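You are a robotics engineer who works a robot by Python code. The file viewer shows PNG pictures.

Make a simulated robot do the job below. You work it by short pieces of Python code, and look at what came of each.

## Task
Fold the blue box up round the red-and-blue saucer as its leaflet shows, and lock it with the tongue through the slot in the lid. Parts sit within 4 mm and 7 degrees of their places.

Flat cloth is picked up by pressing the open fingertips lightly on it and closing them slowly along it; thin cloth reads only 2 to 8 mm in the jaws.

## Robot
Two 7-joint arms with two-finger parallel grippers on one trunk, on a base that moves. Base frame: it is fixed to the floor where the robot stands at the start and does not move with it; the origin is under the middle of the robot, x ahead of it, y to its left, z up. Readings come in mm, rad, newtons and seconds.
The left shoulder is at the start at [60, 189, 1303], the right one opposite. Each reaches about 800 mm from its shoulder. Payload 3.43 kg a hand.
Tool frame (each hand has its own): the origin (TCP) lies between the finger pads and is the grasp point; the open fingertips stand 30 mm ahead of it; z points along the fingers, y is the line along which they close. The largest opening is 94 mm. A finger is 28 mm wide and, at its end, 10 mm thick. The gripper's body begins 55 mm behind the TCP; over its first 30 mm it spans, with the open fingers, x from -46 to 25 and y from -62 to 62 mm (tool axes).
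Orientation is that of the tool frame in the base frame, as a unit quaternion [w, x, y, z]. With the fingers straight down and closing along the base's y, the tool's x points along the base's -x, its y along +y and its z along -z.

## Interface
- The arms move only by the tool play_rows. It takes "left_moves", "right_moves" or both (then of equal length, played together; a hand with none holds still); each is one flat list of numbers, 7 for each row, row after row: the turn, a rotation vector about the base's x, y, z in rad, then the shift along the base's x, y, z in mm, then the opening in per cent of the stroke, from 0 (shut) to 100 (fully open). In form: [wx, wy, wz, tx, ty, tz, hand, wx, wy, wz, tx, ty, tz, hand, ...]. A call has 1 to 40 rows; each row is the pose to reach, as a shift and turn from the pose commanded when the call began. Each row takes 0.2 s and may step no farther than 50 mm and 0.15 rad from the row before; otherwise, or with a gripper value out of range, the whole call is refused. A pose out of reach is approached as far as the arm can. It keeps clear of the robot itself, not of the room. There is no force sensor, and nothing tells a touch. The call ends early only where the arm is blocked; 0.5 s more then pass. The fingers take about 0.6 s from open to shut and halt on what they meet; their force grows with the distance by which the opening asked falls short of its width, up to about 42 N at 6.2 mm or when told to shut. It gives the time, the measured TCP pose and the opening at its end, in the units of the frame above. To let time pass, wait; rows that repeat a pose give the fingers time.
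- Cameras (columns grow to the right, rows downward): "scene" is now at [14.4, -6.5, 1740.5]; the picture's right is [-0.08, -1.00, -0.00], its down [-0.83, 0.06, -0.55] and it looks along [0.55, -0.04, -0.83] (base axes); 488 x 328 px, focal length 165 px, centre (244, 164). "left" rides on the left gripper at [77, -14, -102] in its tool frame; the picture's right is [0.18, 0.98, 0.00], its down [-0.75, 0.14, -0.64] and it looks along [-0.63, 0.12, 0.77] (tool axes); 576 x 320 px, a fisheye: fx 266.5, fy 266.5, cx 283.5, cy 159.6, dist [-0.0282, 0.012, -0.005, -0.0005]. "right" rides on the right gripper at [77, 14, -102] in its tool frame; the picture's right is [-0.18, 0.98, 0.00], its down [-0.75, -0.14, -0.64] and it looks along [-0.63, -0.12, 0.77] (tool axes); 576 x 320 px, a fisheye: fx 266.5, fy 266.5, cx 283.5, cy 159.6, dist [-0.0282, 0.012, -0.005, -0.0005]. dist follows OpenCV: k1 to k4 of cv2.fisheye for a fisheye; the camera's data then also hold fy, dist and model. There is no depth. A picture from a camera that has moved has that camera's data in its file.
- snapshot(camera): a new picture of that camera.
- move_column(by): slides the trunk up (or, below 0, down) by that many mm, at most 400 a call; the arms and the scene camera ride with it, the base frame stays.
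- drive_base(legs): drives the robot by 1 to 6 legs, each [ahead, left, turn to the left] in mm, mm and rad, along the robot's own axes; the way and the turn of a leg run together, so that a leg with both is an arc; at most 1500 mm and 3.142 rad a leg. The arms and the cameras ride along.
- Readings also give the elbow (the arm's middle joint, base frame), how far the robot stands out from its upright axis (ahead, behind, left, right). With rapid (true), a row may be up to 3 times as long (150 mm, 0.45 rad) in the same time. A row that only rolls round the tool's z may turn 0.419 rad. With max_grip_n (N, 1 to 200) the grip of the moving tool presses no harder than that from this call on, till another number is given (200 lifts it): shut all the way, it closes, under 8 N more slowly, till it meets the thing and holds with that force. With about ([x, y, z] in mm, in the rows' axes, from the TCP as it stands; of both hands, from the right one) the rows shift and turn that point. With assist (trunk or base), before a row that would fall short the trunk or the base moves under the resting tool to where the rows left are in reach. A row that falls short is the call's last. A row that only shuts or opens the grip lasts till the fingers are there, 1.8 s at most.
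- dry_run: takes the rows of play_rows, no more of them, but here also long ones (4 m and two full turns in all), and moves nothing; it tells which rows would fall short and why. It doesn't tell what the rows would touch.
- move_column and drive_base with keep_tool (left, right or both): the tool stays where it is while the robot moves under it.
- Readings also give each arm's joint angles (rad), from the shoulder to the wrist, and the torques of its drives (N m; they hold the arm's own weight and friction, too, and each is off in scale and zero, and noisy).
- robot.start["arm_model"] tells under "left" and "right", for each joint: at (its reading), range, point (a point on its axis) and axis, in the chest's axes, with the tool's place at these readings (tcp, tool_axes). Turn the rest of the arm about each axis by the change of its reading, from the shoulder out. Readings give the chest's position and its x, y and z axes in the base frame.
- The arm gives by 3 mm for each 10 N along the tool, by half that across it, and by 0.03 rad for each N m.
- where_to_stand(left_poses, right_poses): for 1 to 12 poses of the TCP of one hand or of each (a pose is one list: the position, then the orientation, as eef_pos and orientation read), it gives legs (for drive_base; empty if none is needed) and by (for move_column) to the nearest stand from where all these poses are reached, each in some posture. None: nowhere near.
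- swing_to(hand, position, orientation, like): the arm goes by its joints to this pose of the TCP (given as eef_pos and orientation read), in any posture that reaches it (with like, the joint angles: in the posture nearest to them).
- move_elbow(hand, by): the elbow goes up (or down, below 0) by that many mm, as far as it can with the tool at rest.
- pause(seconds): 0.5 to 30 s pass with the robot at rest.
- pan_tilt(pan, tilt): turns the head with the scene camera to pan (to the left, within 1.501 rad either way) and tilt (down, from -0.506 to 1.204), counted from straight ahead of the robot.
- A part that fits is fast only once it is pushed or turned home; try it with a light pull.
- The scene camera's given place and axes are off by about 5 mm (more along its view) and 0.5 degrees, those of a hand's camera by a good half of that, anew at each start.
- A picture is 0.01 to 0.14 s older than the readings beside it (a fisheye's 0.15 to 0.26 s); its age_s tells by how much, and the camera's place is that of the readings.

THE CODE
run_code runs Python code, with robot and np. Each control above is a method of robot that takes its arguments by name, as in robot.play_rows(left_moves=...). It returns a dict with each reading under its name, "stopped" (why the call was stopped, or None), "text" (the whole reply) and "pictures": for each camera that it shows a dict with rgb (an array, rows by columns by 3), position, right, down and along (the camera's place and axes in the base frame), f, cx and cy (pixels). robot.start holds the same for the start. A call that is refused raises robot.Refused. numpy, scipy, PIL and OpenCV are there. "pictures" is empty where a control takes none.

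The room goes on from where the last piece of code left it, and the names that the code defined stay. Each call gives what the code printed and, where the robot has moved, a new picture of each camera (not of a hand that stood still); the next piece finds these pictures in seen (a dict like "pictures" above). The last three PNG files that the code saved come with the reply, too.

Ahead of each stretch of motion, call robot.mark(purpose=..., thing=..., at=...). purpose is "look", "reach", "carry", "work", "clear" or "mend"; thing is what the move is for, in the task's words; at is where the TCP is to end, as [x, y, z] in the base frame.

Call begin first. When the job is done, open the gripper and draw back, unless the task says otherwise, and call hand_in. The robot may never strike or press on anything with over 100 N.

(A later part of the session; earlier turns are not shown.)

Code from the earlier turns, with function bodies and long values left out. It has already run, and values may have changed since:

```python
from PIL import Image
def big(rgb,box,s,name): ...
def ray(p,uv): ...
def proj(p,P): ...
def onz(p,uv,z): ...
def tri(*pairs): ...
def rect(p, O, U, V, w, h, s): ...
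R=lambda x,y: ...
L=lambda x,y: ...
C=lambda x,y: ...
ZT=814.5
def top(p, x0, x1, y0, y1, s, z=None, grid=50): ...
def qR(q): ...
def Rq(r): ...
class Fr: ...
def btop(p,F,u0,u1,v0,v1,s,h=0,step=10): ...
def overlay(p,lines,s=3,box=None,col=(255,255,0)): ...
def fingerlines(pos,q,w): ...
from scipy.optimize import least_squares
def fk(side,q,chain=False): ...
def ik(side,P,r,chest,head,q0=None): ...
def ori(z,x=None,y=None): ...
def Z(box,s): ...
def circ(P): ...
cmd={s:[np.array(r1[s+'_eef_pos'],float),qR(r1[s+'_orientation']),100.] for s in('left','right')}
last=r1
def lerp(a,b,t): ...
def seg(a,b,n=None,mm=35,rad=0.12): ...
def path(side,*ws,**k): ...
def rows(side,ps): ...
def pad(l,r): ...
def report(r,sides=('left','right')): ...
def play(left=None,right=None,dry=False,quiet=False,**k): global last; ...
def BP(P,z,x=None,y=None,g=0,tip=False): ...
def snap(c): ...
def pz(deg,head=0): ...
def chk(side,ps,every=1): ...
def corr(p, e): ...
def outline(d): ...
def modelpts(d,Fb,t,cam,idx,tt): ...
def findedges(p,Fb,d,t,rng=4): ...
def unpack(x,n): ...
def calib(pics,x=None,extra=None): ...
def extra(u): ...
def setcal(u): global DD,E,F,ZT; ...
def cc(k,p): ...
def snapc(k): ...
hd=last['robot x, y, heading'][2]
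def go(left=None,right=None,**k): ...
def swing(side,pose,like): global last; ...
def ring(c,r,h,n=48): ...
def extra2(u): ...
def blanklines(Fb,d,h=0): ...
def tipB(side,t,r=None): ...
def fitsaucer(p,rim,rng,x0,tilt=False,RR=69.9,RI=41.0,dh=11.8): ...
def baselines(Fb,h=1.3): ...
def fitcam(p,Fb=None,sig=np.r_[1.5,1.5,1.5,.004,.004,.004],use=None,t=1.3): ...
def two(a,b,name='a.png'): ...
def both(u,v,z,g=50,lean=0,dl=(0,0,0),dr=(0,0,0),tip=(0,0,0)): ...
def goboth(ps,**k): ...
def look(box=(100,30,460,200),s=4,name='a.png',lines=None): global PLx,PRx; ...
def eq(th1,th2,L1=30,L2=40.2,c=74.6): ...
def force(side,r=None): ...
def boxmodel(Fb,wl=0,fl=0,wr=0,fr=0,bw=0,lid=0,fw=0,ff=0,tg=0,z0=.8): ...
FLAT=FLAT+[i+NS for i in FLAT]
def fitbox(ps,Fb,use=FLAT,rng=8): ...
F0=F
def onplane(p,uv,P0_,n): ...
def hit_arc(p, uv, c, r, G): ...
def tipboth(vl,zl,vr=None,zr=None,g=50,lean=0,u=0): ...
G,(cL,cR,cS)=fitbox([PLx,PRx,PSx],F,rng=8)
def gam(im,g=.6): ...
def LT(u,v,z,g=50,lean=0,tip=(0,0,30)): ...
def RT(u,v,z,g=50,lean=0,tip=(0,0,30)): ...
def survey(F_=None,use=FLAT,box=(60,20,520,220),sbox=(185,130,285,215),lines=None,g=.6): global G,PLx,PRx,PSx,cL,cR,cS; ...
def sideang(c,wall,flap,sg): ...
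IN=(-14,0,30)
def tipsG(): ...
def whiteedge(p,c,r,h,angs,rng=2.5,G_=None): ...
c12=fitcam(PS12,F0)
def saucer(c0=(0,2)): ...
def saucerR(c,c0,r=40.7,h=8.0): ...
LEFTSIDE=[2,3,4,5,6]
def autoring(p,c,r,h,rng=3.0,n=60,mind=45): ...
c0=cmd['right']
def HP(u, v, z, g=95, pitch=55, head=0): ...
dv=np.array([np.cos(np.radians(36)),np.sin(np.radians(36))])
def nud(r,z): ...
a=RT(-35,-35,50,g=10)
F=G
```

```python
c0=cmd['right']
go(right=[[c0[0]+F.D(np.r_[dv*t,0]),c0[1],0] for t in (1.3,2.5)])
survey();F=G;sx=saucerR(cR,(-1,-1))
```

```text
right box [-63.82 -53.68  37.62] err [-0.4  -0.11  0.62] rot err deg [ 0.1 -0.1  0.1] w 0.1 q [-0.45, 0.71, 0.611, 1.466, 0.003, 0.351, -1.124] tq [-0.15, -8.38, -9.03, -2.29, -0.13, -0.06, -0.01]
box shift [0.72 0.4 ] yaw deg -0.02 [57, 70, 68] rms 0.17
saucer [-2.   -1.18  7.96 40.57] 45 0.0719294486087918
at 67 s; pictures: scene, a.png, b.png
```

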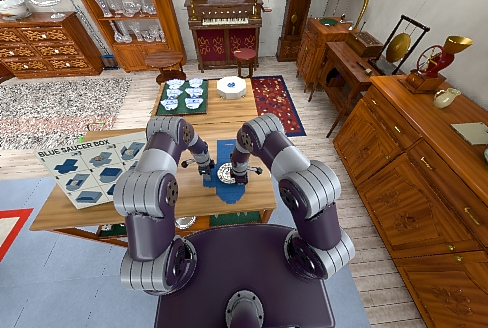

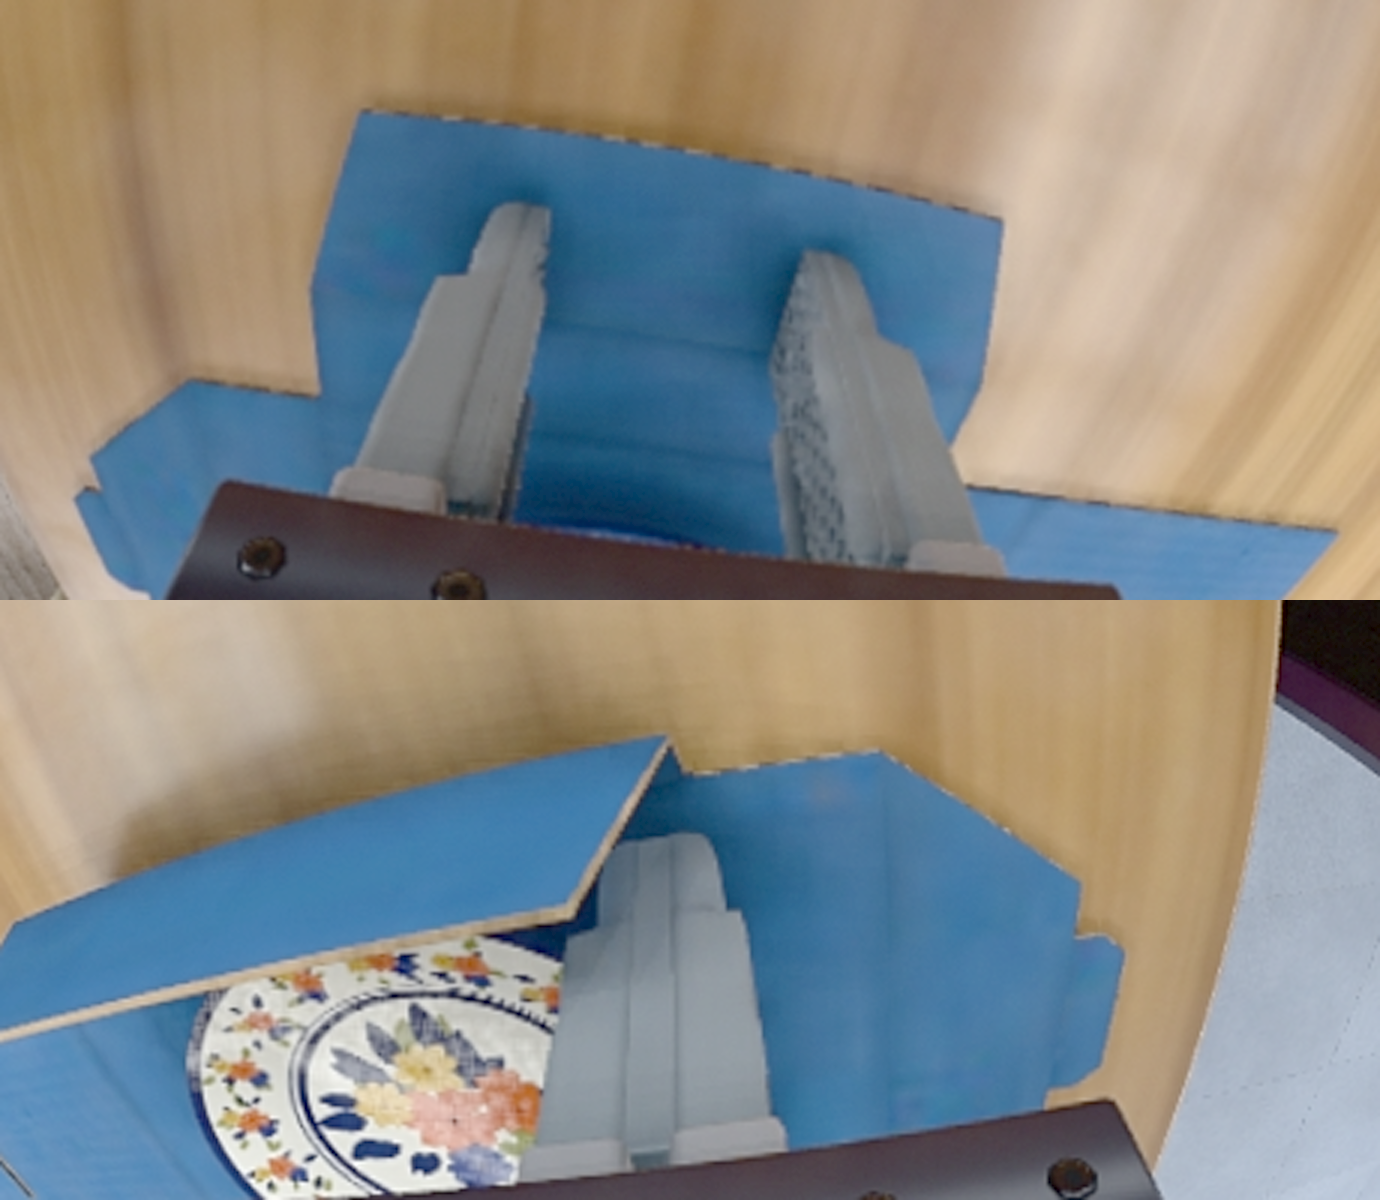

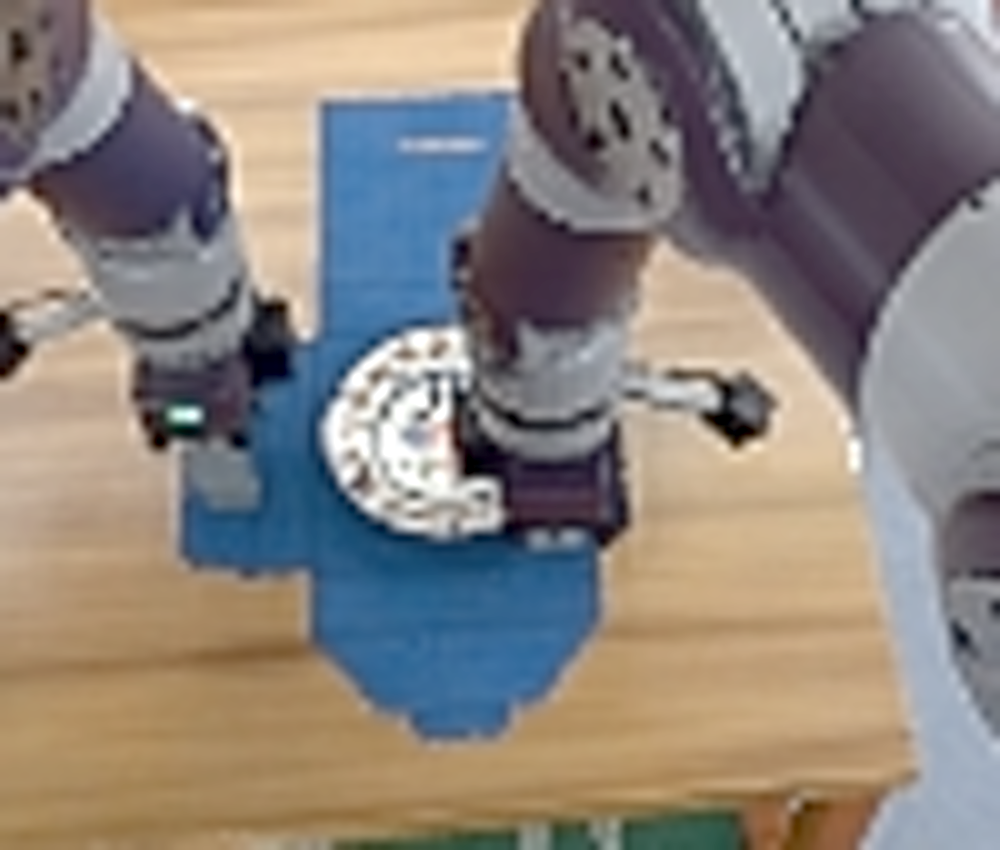

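```python
def scenesaucer(c,Fb,angs):
    e=whiteedge(c,(0,0),65,19,angs,G_=Fb);P=Fb.B(onz(c,e,ZT+19))
    s=least_squares(lambda x:np.linalg.norm(P[:,:2]-x[:2],axis=1)-65.7,[0,0],loss='soft_l1',f_scale=.5);return s.x
an=list(range(30,200,4))
print('ref (true -0.5,0.6)',scenesaucer(c12,F0,an))
for i in range(3):
    p=snapc('scene');c=fitcam(p,F,use=FLAT+LEFTSIDE);print(scenesaucer(c,F,an))
    p=snapc('right');c=fitcam(p,F,use=FLAT);saucerR(c,(-1,-1))
Image.fromarray(gam(overlay(c,boxmodel(F,0,0,55,40)+[ring((0,0),40.6,8),ring((0,0),68.3,18.5)],3,(0,30,500,260)))).save('a.png')
```

```text
ref (true -0.5,0.6) [-0.62  1.12]
fitcam n 82 rms 0.13 [-0.09  0.23  0.11] [-0.1  -0.08 -0.09]
[-0.71 -0.24]
fitcam n 71 rms 0.34 [-0.23  0.57  0.32] [ 0.11 -0.13 -0.07]
saucer [-2.13 -1.17  7.92 40.53] 45 0.07988477172339259
fitcam n 82 rms 0.13 [-0.1   0.23  0.12] [-0.1  -0.08 -0.09]
[-0.72 -0.24]
fitcam n 71 rms 0.34 [-0.23  0.58  0.32] [ 0.11 -0.13 -0.07]
saucer [-2.12 -1.18  7.92 40.52] 45 0.08007591719808005
fitcam n 82 rms 0.13 [-0.08  0.24  0.09] [-0.1  -0.08 -0.09]
[-0.75 -0.28]
fitcam n 71 rms 0.34 [-0.23  0.57  0.31] [ 0.11 -0.13 -0.07]
saucer [-2.12 -1.18  7.92 40.53] 45 0.08305529271806478
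at 67 s; pictures: a.png
```

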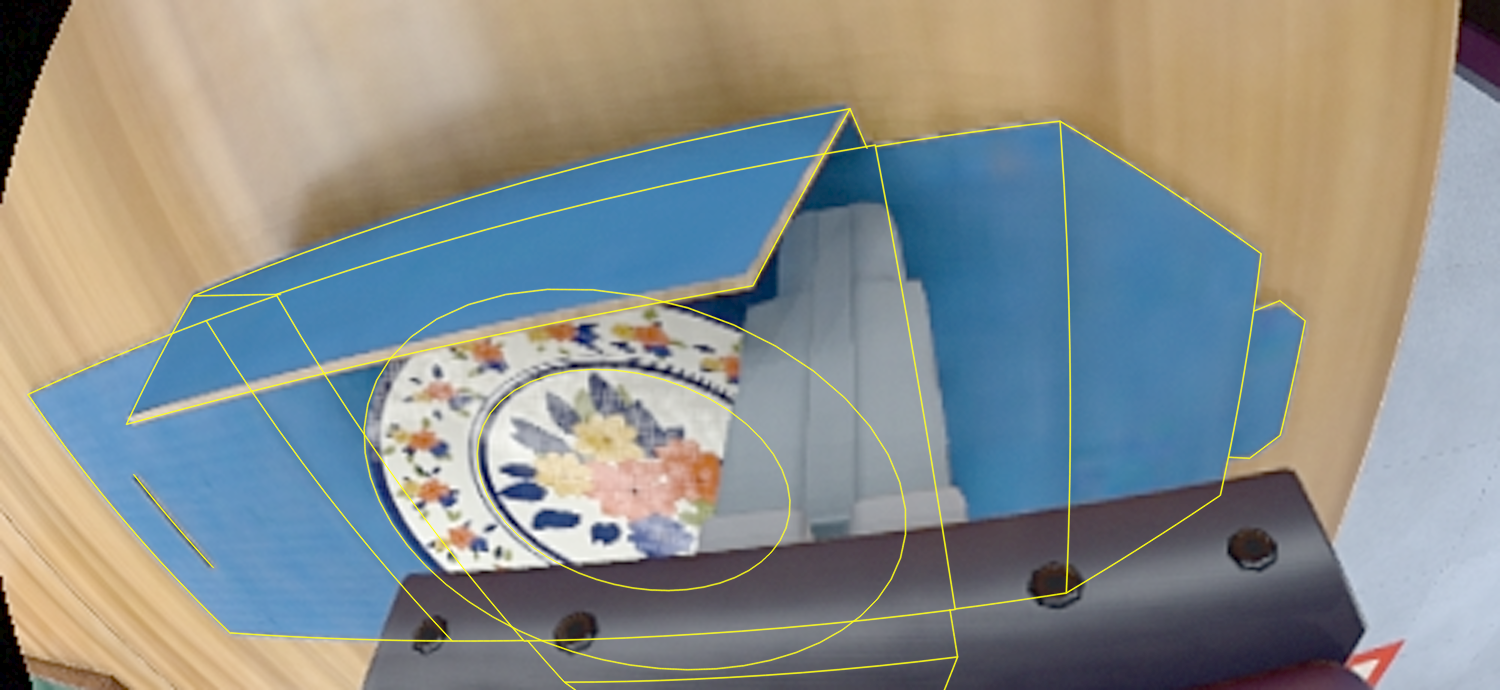

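```python
PT=64
def P30(t1,t2,d=30):
    a,b=np.radians(t1),np.radians(t1+t2);return 74.6+30*np.cos(a)+d*np.cos(b)+.75*np.sin(b),.8+30*np.sin(a)+d*np.sin(b)-.75*np.cos(b)
pl=path('left',LT(0,114,20),n=1);a=LT(-3,104,58,g=55);pl+=seg(pl[-1],a,2)
b=HP(-54,92,62,pitch=PT);pl+=seg(a,b)
fold=[HP(-54,88,38,pitch=PT)]+[HP(-54,P30(t,t)[0]-44.6,P30(t,t)[1],pitch=PT) for t in (40,55,70,85,90)]+[HP(-100,0,50,pitch=PT)]
full=pl+seg(b,fold[0],2)
for w in fold[1:]: full+=seg(full[-1],w)
chk('left',full,2);play(left=full,dry=True)
print(len(pl))
```

```text
left 0 0.0 [-0.1, 0.76, 0.55, 1.37, -0.0, 0.46, -1.48]
left 2 0.0 [-0.12, 0.66, 0.53, 1.43, -0.0, 0.52, -1.45]
left 4 0.0 [-0.11, 0.6, 0.58, 1.5, 0.1, 0.41, -1.33]
left 6 0.0 [-0.1, 0.54, 0.63, 1.57, 0.22, 0.29, -1.24]
left 8 0.0 [-0.11, 0.46, 0.71, 1.61, 0.41, 0.18, -1.21]
left 10 0.0 [-0.12, 0.32, 0.91, 1.56, 0.63, 0.11, -1.2]
left 12 0.0 [-0.14, 0.16, 1.13, 1.48, 0.8, 0.04, -1.12]
left 14 0.0 [-0.18, 0.02, 1.32, 1.42, 0.92, -0.03, -0.99]
left 16 0.0 [-0.22, -0.09, 1.44, 1.4, 1.03, -0.11, -0.84]
left 18 0.0 [-0.24, -0.06, 1.56, 1.26, 1.01, -0.12, -0.8]
left 20 0.0 [-0.4, 0.07, 1.31, 1.41, 1.19, -0.18, -0.82]
left 22 0.0 [-0.5, 0.2, 1.26, 1.35, 1.26, -0.22, -0.8]
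left 24 0.0 [-0.55, 0.1, 1.33, 1.39, 1.25, -0.24, -0.75]
left 25 0.0 [-0.59, -0.0, 1.37, 1.47, 1.26, -0.26, -0.71]
left hand would fall short: row 22, 23, 24, 25, 26 (row 22: the arm would meet the other arm; short by 12.0 mm and 0.0 rad; another posture of the arm reaches the last pose; with assist the robot looks for a place from which the rows are in reach)
17
at 67 s; pictures: scene
```

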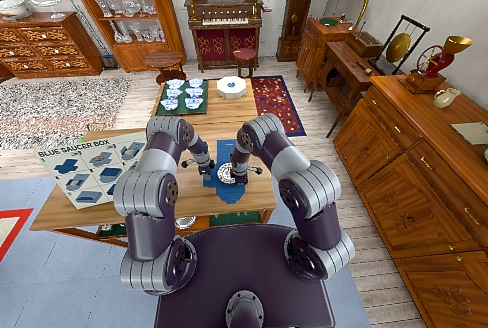

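```python
robot.mark(purpose="reach",thing="side flaps of the blue box",at=list(HP(-54,88,38,pitch=PT)[0]))
c0=cmd['right']
pr=[[c0[0]+F.D(np.r_[-dv*5,1]),c0[1],0],[c0[0]+F.D(np.r_[-dv*9,22]),c0[1],0]]
for w in (RT(-60,-55,58,g=0),RT(-35,-65,80,g=0),RT(10,-92,84,g=0),RT(40,-112,76,g=0),RT(46,-111,58,g=0)): pr+=seg(pr[-1],w,mm=25)
go(left=pl,right=pr)
survey(box=(40,0,540,220))
```

```text
left box [-52.62  92.69  94.82] err [ 1.95  0.69 -0.29] rot err deg [-0.2  0.1  0. ] w 89.5 q [-0.213, -0.115, 1.468, 1.393, 1.075, -0.099, -0.881] tq [0.34, -7.59, -9.68, -2.46, -0.17, -0.3, -0.07]
right box [  45.95 -112.84   90.72] err [-0.05 -1.84  2.72] rot err deg [ 0.2 -0.1  0.2] w 0.1 q [-0.239, 0.831, 0.412, 1.216, 0.003, 0.679, -1.335] tq [-0.14, -10.2, -10.12, -2.93, -0.1, -0.03, -0.01]
box shift [ 1.69 -1.01] yaw deg -0.17 [47, 64, 83] rms 0.27
at 71 s; pictures: scene, right, left, a.png, b.png
```

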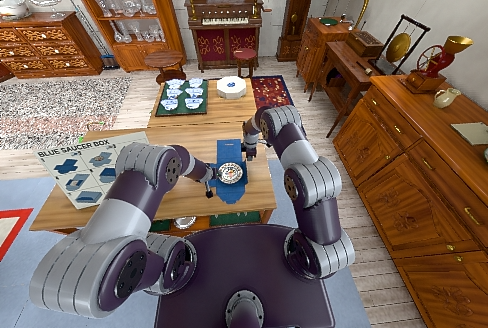

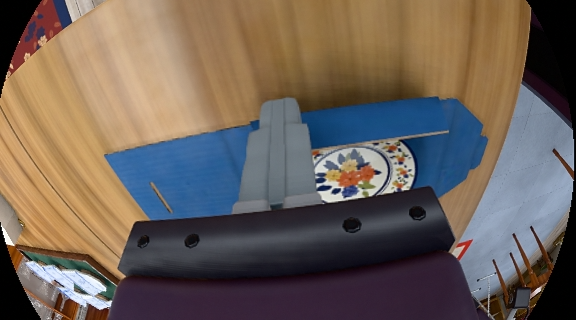

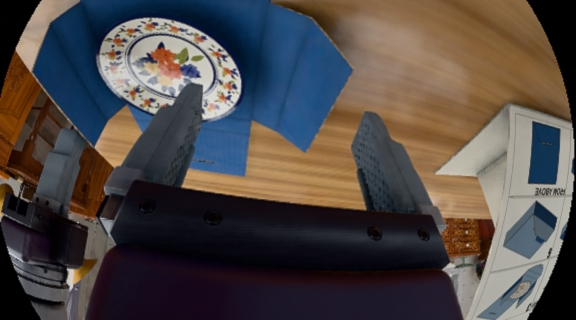

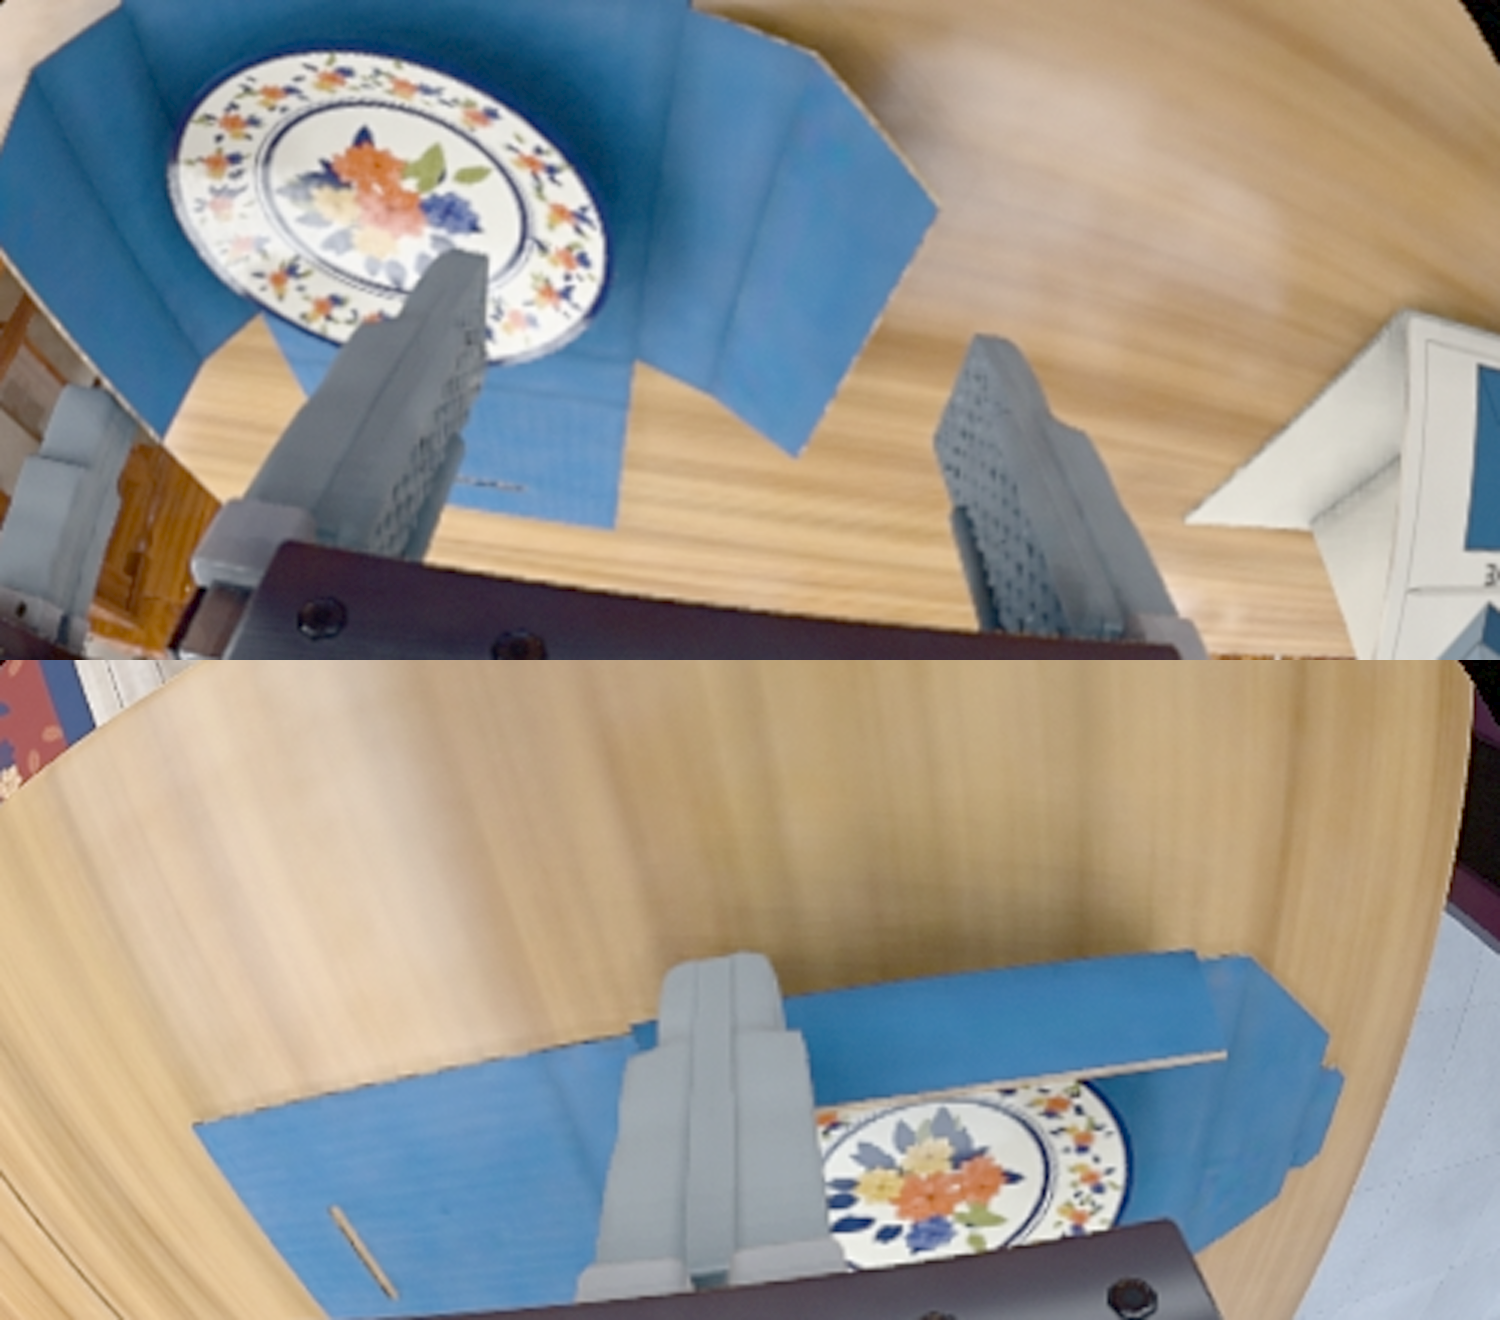

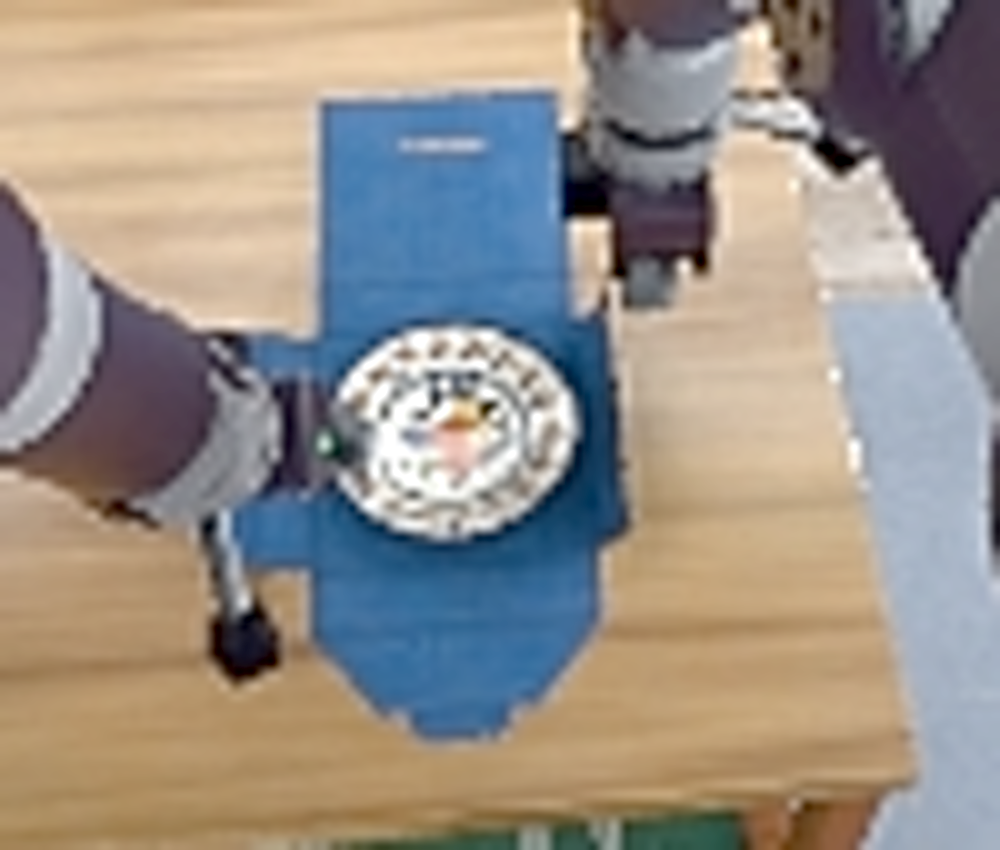

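```python
z_=Z((40,0),3)
def fitpts(c,pts,x0,fun,sig=np.r_[1.5,1.5,1.5,.004,.004,.004]):
    n=len(x0)
    def f(y):
        c2=corr(c,y[n:]*sig);P=fun(y[:n]);return np.r_[((proj(c2,G.W(P))-np.array(pts))/.7).ravel(),y[n:]]
    s=least_squares(f,np.r_[x0,np.zeros(6)],loss='soft_l1');print(s.x[:n],'rms',round(float(np.std(s.fun[:-6])*.7),2),s.x[n:n+3]*sig[:3]);return s.x[:n],corr(c,s.x[n:]*sig)
def sidepts(t1,t2,sg):
    a,b=np.radians(t1),np.radians(t1+t2);w=np.array([74.6+30*np.cos(a),.8+30*np.sin(a)]);t=w+40.2*np.array([np.cos(b),np.sin(b)])
    return dict(wn=(-73.4,sg*w[0],w[1]),wf=(73.4,sg*w[0],w[1]),fn=(-62,sg*t[0],t[1]),ff=(62,sg*t[0],t[1]),bn=(-73.4,sg*74.7,.8),bf=(73.4,sg*74.7,.8))
def fun(x):
    l=sidepts(x[0],x[1],1);r=sidepts(x[2],x[3],-1)
    return np.array([l['bn'],l['wn'],l['fn'],l['ff'],l['wf'],l['bf'],r['bf'],r['wf'],r['ff'],r['wn'],(253.2,74.7,1.4)])
pts=[z_(*a) for a in [(693,10),(815,52),(938,208),(796,459),(712,396),(638,360),(262,314),(204,361),(163,441),(33,70),(615,530)]]
x,cL2=fitpts(cL,pts,[27,27,55,40],fun)
F=G;saucerR(cL2,(0,0));saucerR(cR,(0,0));print(scenesaucer(cS,F,list(range(-170,60,4))),scenesaucer(c12,F0,list(range(-170,60,4))))
```

```text
[16.14 27.42 53.3  41.71] rms 0.68 [-0.41  1.8  -0.33]
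saucer [-1.47 -1.58  8.13 40.73] 73 0.12438706726182858
saucer [-1.38 -0.41  7.96 40.55] 39 0.07387991310956465
[-1.35 -0.79] [-0.42 -0.22]
at 71 s; pictures: none, as the robot has not moved
```

```python
robot.mark(purpose="work",thing="side flaps of the blue box",at=list(HP(-54,0,31,pitch=PT)[0]))
def Ledge(t1,t2):
    v,z=P30(t1,t2,40.2);return HP(-54,v-44.6,z-10.5,pitch=PT)
def L30(t1,t2):
    v,z=P30(t1,t2);return HP(-54,v-44.6,z,pitch=PT)
def R30(t1,t2):
    v,z=P30(t1,t2);return RT(46,-v,z-1,g=0,tip=IN)
pl=[HP(-54,93,45,pitch=PT),HP(-54,92,30,pitch=PT),HP(-54,90,26.5,pitch=PT)]+[Ledge(*a) for a in ((18,29),(25,33),(32,37),(39,41),(45,45))]
pr=[RT(46,-94,55,g=0,tip=IN),RT(46,-91,54.5,g=0,tip=IN),R30(56,43)]+[R30(*a) for a in ((62,50),(70,58),(78,68),(85,78),(90,87))]
pl+=[L30(*a) for a in ((54,53),(63,60),(72,66),(81,71),(90,75),(97,78))]
go(left=pl,right=pr)
survey(box=(40,0,540,220))
```

```text
left box [-54.61  -3.17  65.42] err [-0.05  0.3  -1.62] rot err deg [0.2 0.1 0.2] w 89.5 q [-0.517, 0.223, 1.241, 1.346, 1.265, -0.229, -0.789] tq [0.25, -8.75, -8.83, -1.99, -0.07, -0.38, -0.05]
right box [ 46.62 -57.31  63.62] err [0.62 1.37 1.5 ] rot err deg [ 0.3 -0.2  0.3] w 0.1 q [-0.34, 0.96, 0.379, 1.101, 0.005, 0.695, -1.234] tq [0.46, -9.59, -9.49, -2.94, -0.26, 0.11, -0.01]
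box shift [-1.39 -0.53] yaw deg 0.35 [42, 66, 46] rms 0.22
at 74 s; pictures: scene, right, left, a.png, b.png
```

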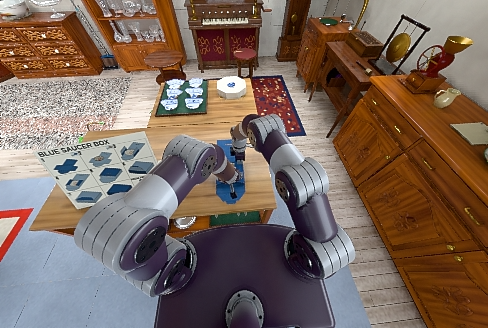

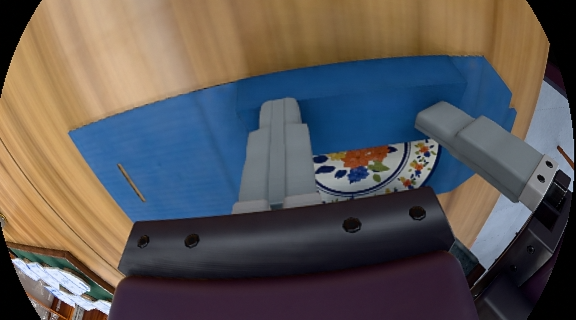

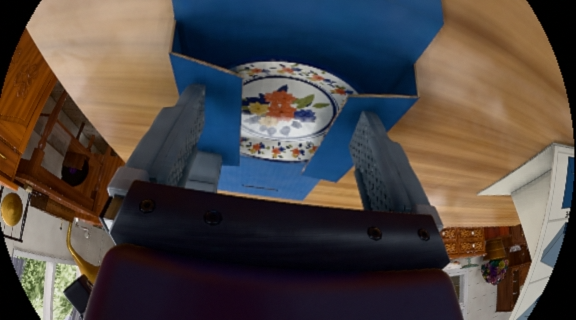

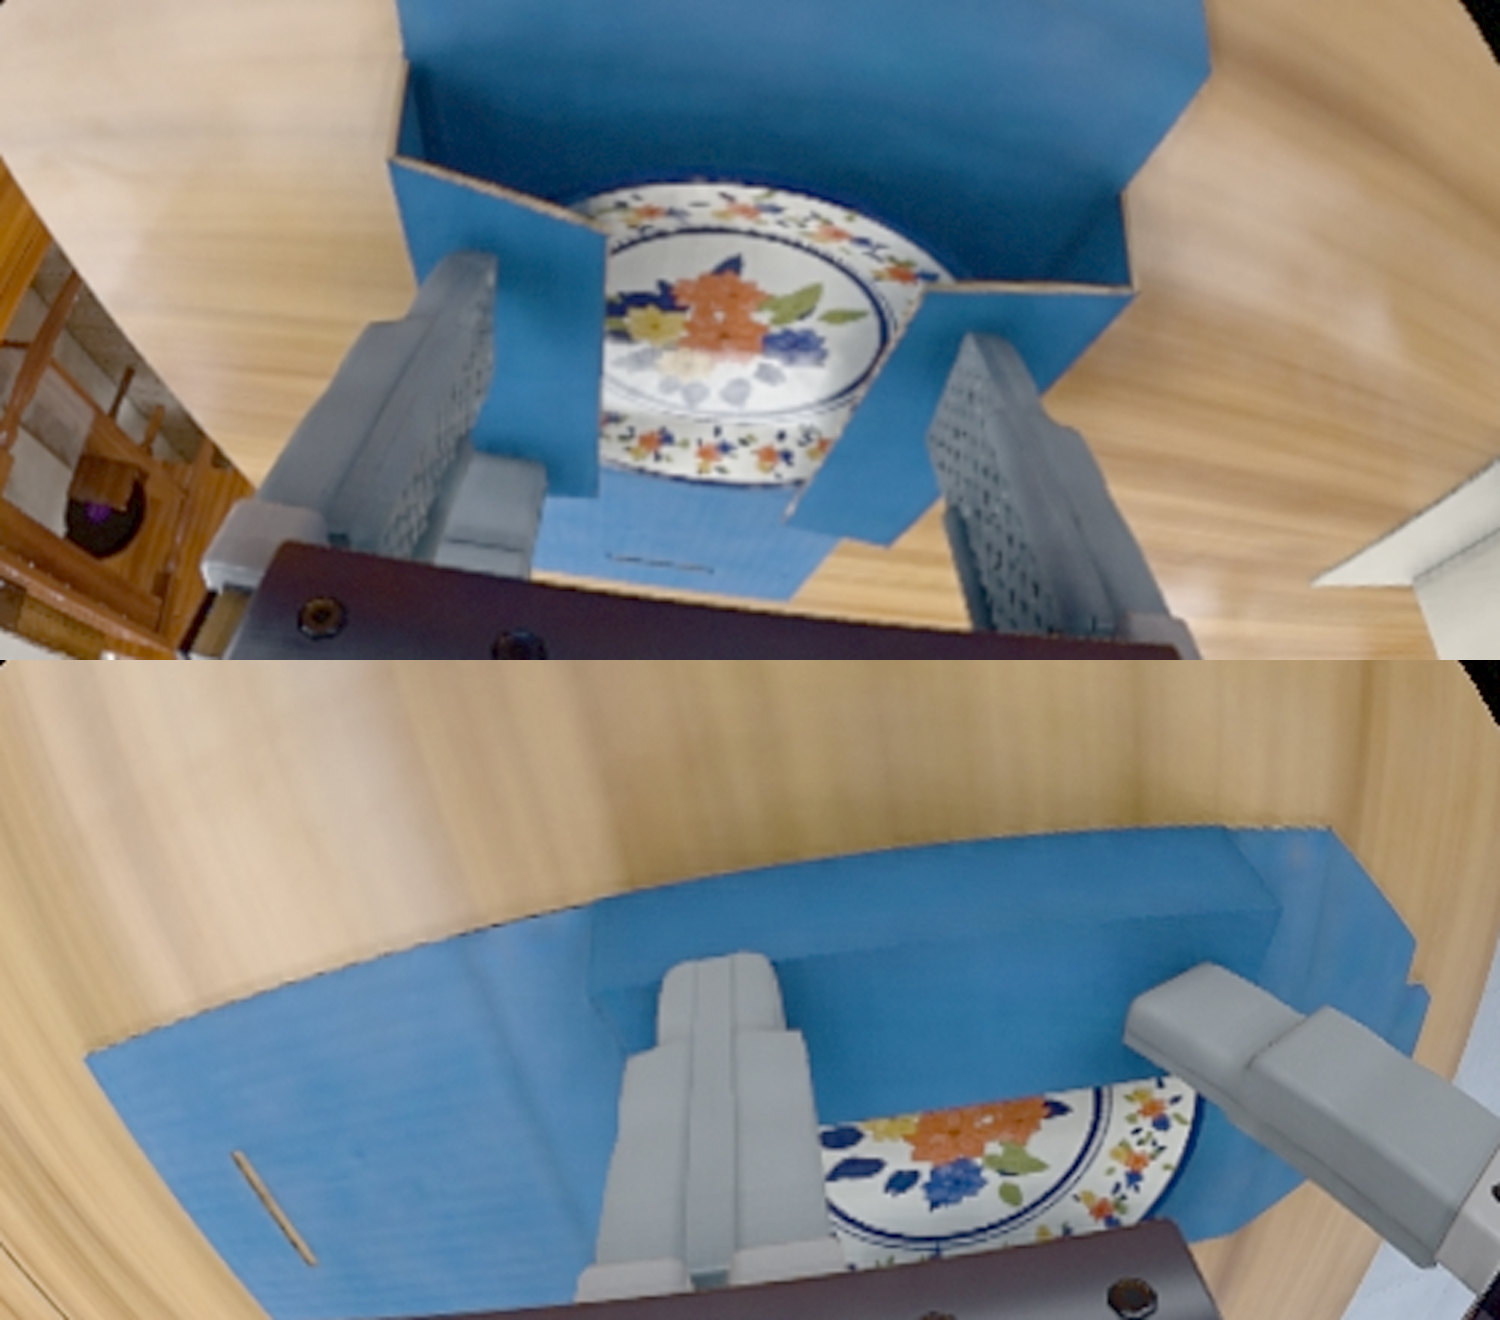

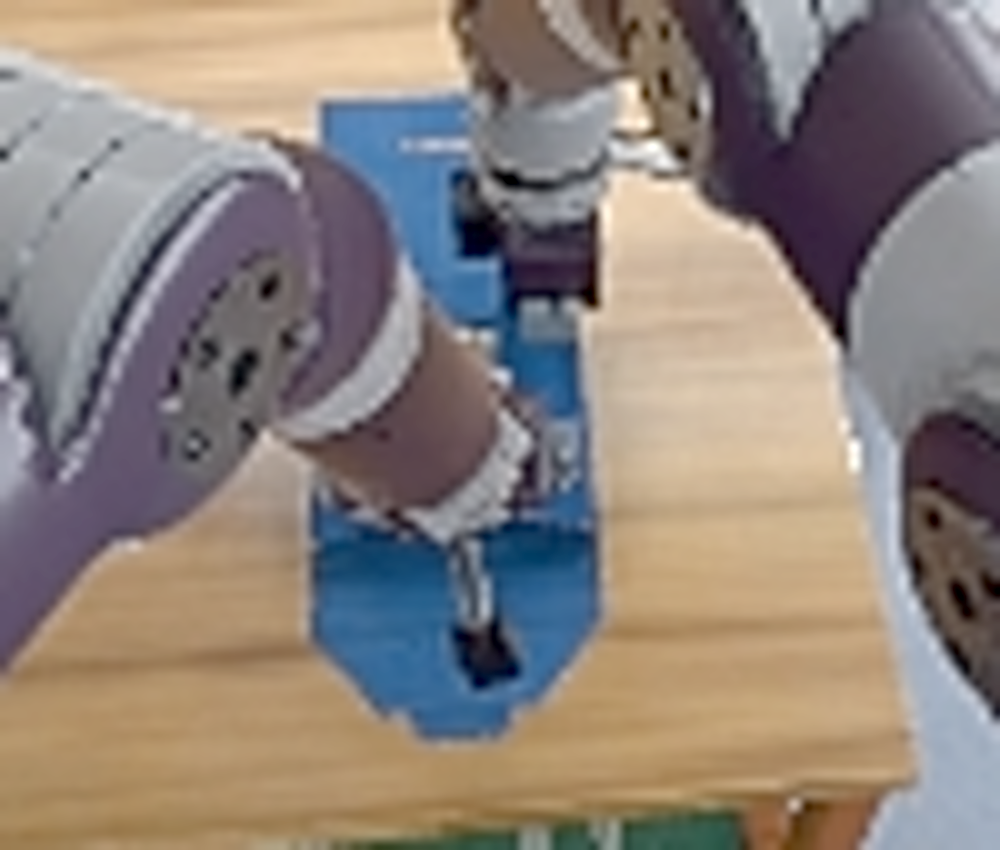

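```python
def fun2(x):
    l=sidepts(x[0],x[1],1);r=sidepts(x[2],x[3],-1)
    return np.array([l['bn'],l['wn'],l['fn'],l['ff'],l['wf'],r['bn'],r['wn'],r['fn'],r['ff'],(-109.7,74.7,.8),(253.2,74.7,1.4)])
pts=[z_(*a) for a in [(1124,193),(1137,291),(926,287),(787,522),(889,547),(409,62),(392,157),(607,233),(598,497),(1211,68),(791,600)]]
x,cL2=fitpts(cL,pts,[97,78,90,87],fun2)
tipsG();print(G.B(np.array(last['left_eef_pos'])+qR(last['left_orientation']).apply([14,0,30])))
Image.fromarray(gam(overlay(cL2,boxmodel(G,*x)+fingerlines(last['left_eef_pos'],last['left_orientation'],89.5),4,(140,0,470,220)))).save('a.png')
```

```text
[ 98.4   79.39 102.35  74.69] rms 0.7 [-0.08  0.75 -0.88]
left reading [-27.56  -2.35  44.52] by camera [-29.07  -3.12  45.1 ]
right reading [ 47.77 -42.93  33.68] by camera [ 48.83 -42.49  33.84]
[-52.76  -2.23  32.31]
at 74 s; pictures: a.png
```

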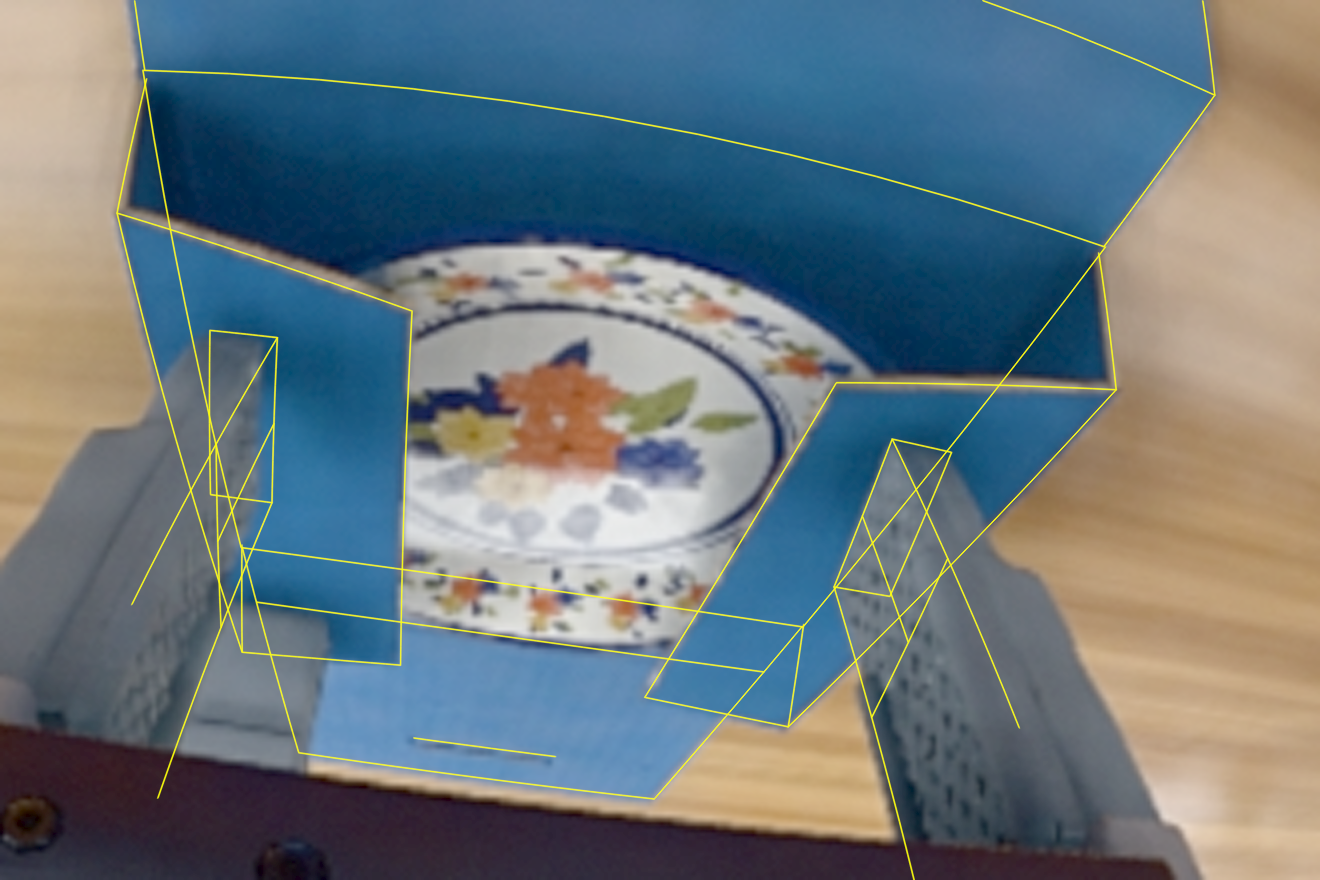

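```python
F=G
cl,cr=cmd['left'],cmd['right']
pl=[[cl[0]+F.D(d),cl[1],g] for d,g in (((0,1,1),98),((0,2.2,.5),100),((0,2.2,-1),100),((0,2.2,-3.5),100),((0,2.2,-6),100))]
pr=[[cr[0]+F.D(d),cr[1],0] for d in ((0,-3,-1.5),(0,-6,-2.5),(0,-6.5,-2.7),(0,-6.5,-1),(0,-8,10))]
go(left=pl,right=pr)
survey(box=(40,0,540,220));print(G.B(np.array(last['left_eef_pos'])+qR(last['left_orientation']).apply([14,0,30])))
```

```text
left box [-52.05  -0.14  61.32] err [1.14 0.27 0.28] rot err deg [0.1 0.  0.1] w 93.5 q [-0.511, 0.22, 1.272, 1.321, 1.243, -0.227, -0.771] tq [0.2, -8.27, -7.64, -1.15, 0.0, 0.03, 0.02]
right box [ 46.12 -66.61  70.82] err [-0.91 -0.18 -1.3 ] rot err deg [ 0.2 -0.1  0.3] w 0.1 q [-0.326, 0.923, 0.386, 1.129, 0.003, 0.696, -1.246] tq [0.2, -9.94, -10.39, -3.53, -0.09, 0.1, -0.05]
box shift [ 0.44 -0.45] yaw deg -0.05 [30, 65, 50] rms 0.26
[-51.93   0.3   28.21]
at 76 s; pictures: scene, right, left, a.png, b.png
```

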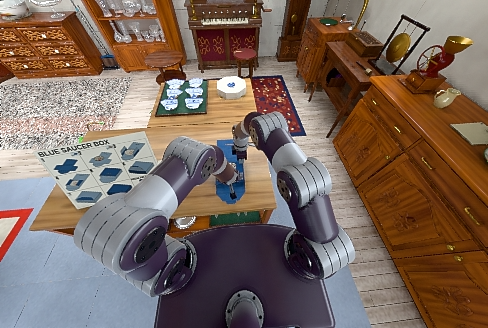

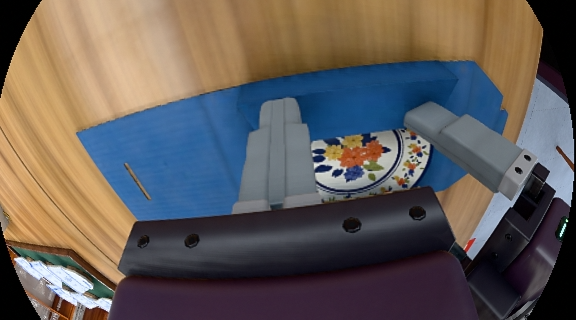

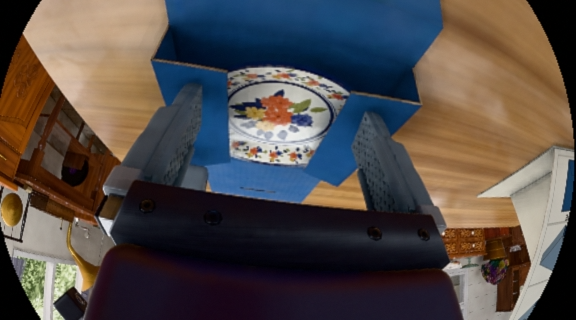

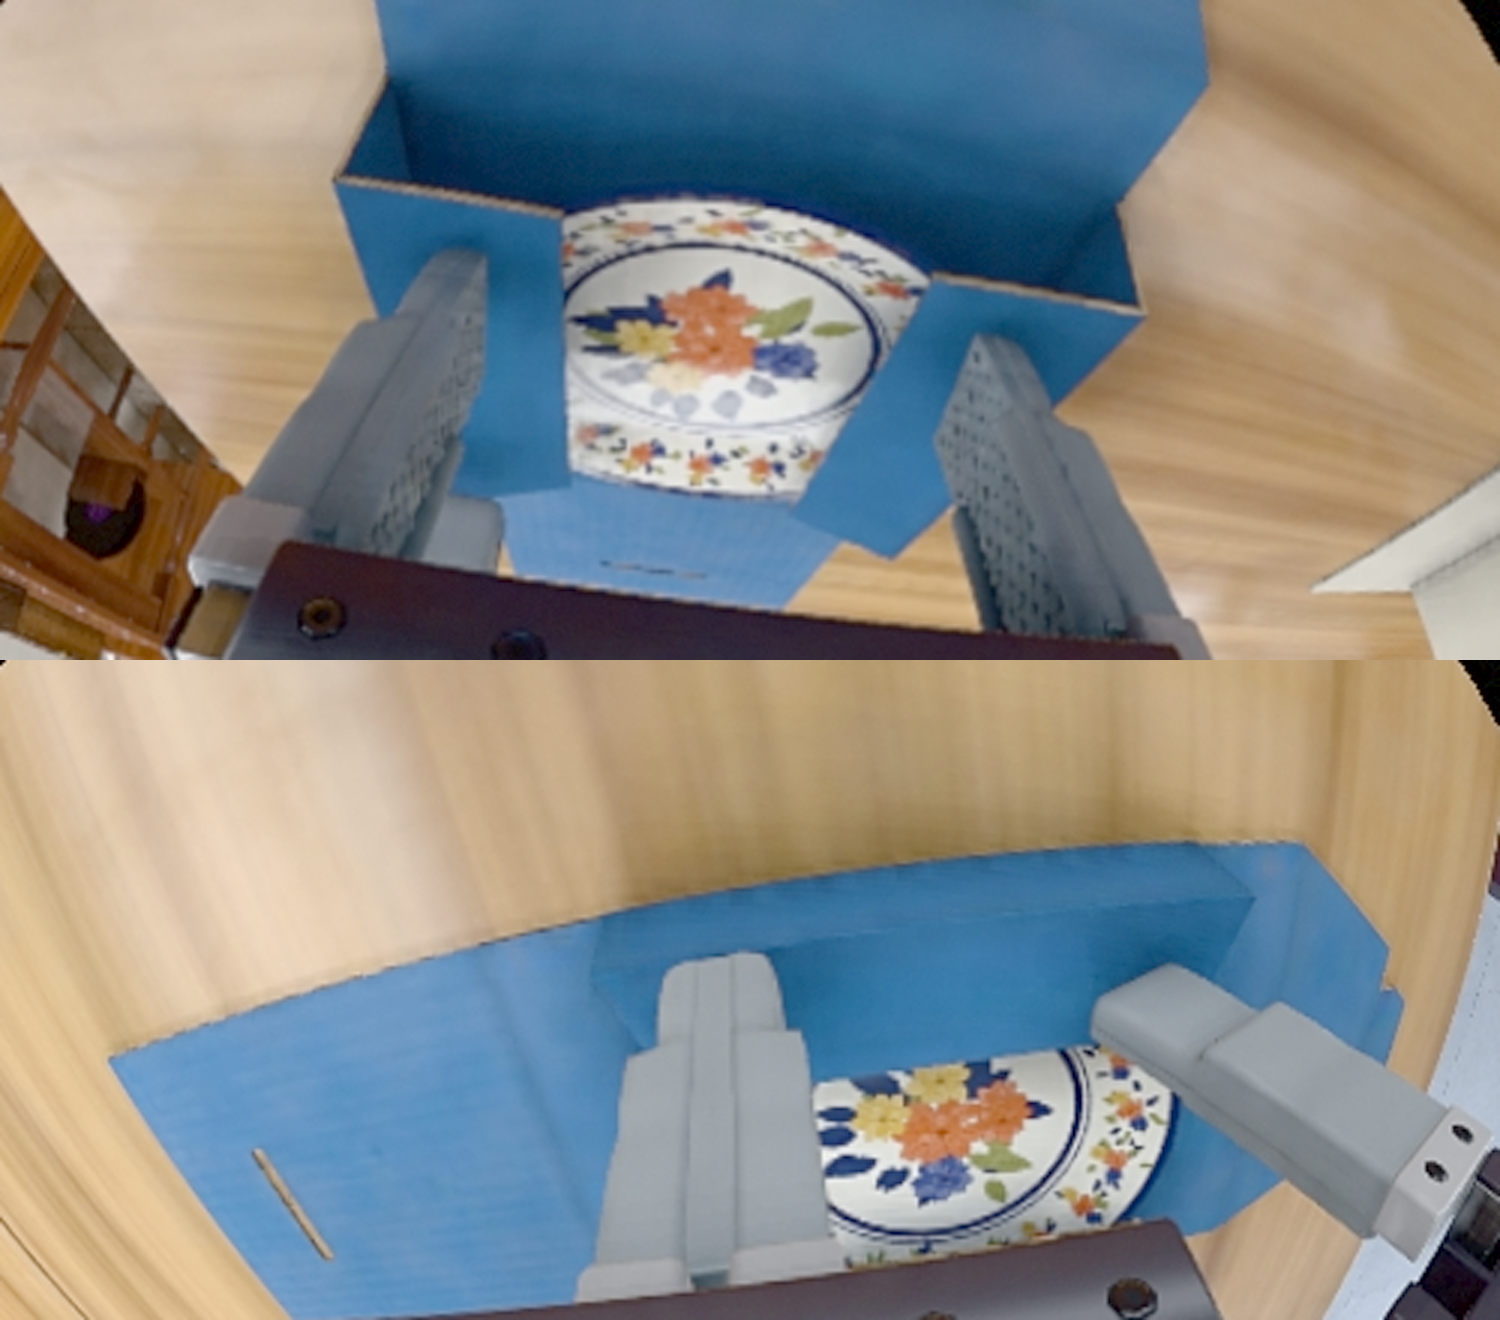

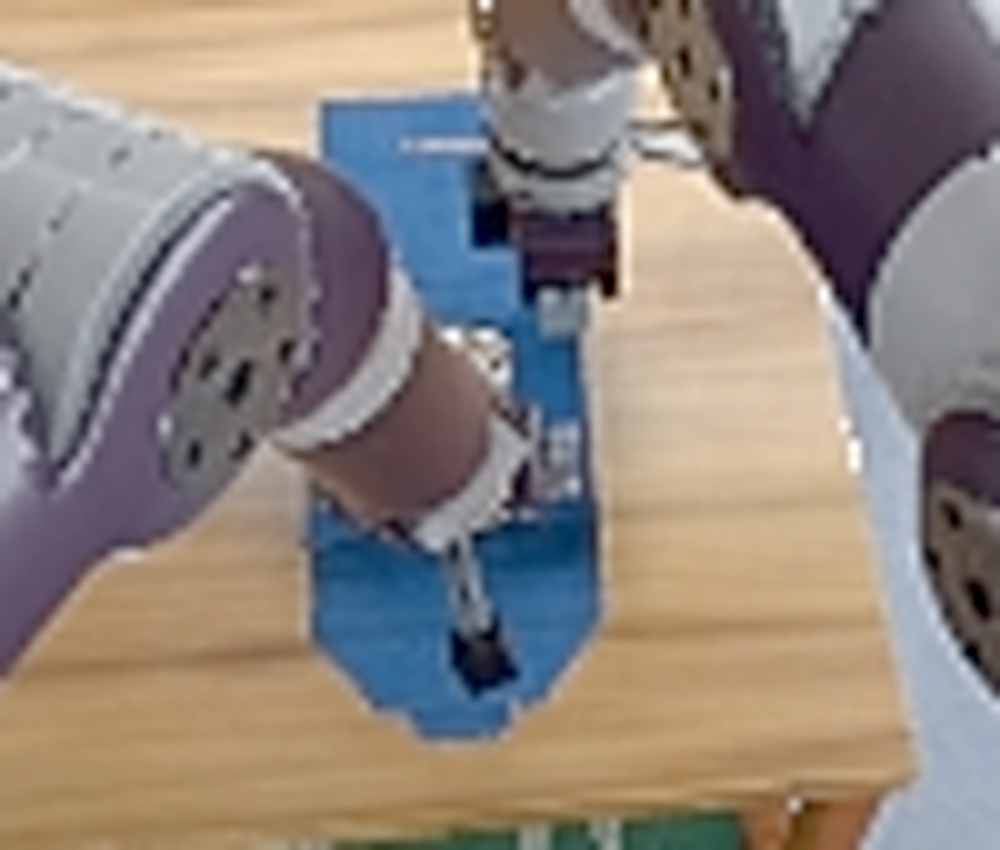

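```python
def fun3(x):
    l=sidepts(x[0],x[1],1);r=sidepts(x[2],x[3],-1)
    return np.array([l['bn'],l['wn'],l['fn'],l['ff'],l['wf'],r['bn'],r['wn'],r['fn'],r['ff'],(-109.7,74.7,.8)])
pts=[z_(*a) for a in [(1120,206),(1143,311),(933,277),(795,515),(892,559),(387,77),(336,180),(562,215),(572,485),(1209,83)]]
x,cL2=fitpts(cL,pts,[90,100,90,100],fun3)
F=G
ch=np.array(last['chest position']);print(F.B(ch))
def WL(u,v,z,tilt=0,lean=0):
    t,a=np.radians(tilt),np.radians(lean)
    zz=np.array([np.sin(t),np.sin(a)*np.cos(t),-np.cos(a)*np.cos(t)])
    return BP((u,v,z),zz,x=(0,-np.cos(a),-np.sin(a)),g=0,tip=IN)
for u in (110,120,130,140):
    for t in (0,3,5):
        w=WL(u,-78,0,t);q,e=ik('right',w[0],w[1],ch,hd,last['right_joint angles']);print(u,t,round(e,1),q.round(2))
```

```text
[92.09 97.36 90.82 98.85] rms 0.8 [-0.16 -0.04 -0.58]
[-478.75  -33.46  358.22]
110 0 0.0 [-0.24  1.3   0.19  0.77  0.    0.88 -1.33]
110 3 0.0 [-0.24  1.23  0.25  0.84 -0.02  0.77 -1.31]
110 5 0.0 [-0.24  1.19  0.28  0.88 -0.03  0.7  -1.3 ]
120 0 0.0 [-0.23  1.41  0.04  0.78  0.    0.92 -1.34]
120 3 0.0 [-0.24  1.29  0.2   0.78 -0.02  0.82 -1.32]
120 5 0.0 [-0.24  1.24  0.24  0.83 -0.03  0.75 -1.31]
130 0 3.6 [-0.23  1.54 -0.21  0.88  0.    0.92 -1.34]
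130 3 0.0 [-0.23  1.35  0.15  0.72 -0.02  0.87 -1.33]
130 5 0.0 [-0.24  1.3   0.2   0.77 -0.03  0.8  -1.31]
140 0 8.5 [-0.22  1.56 -0.21  0.84  0.    0.92 -1.34]
140 3 0.0 [-0.23  1.46  0.    0.71 -0.01  0.92 -1.33]
140 5 0.0 [-0.23  1.36  0.14  0.7  -0.03  0.85 -1.32]
at 76 s; pictures: none, as the robot has not moved
```

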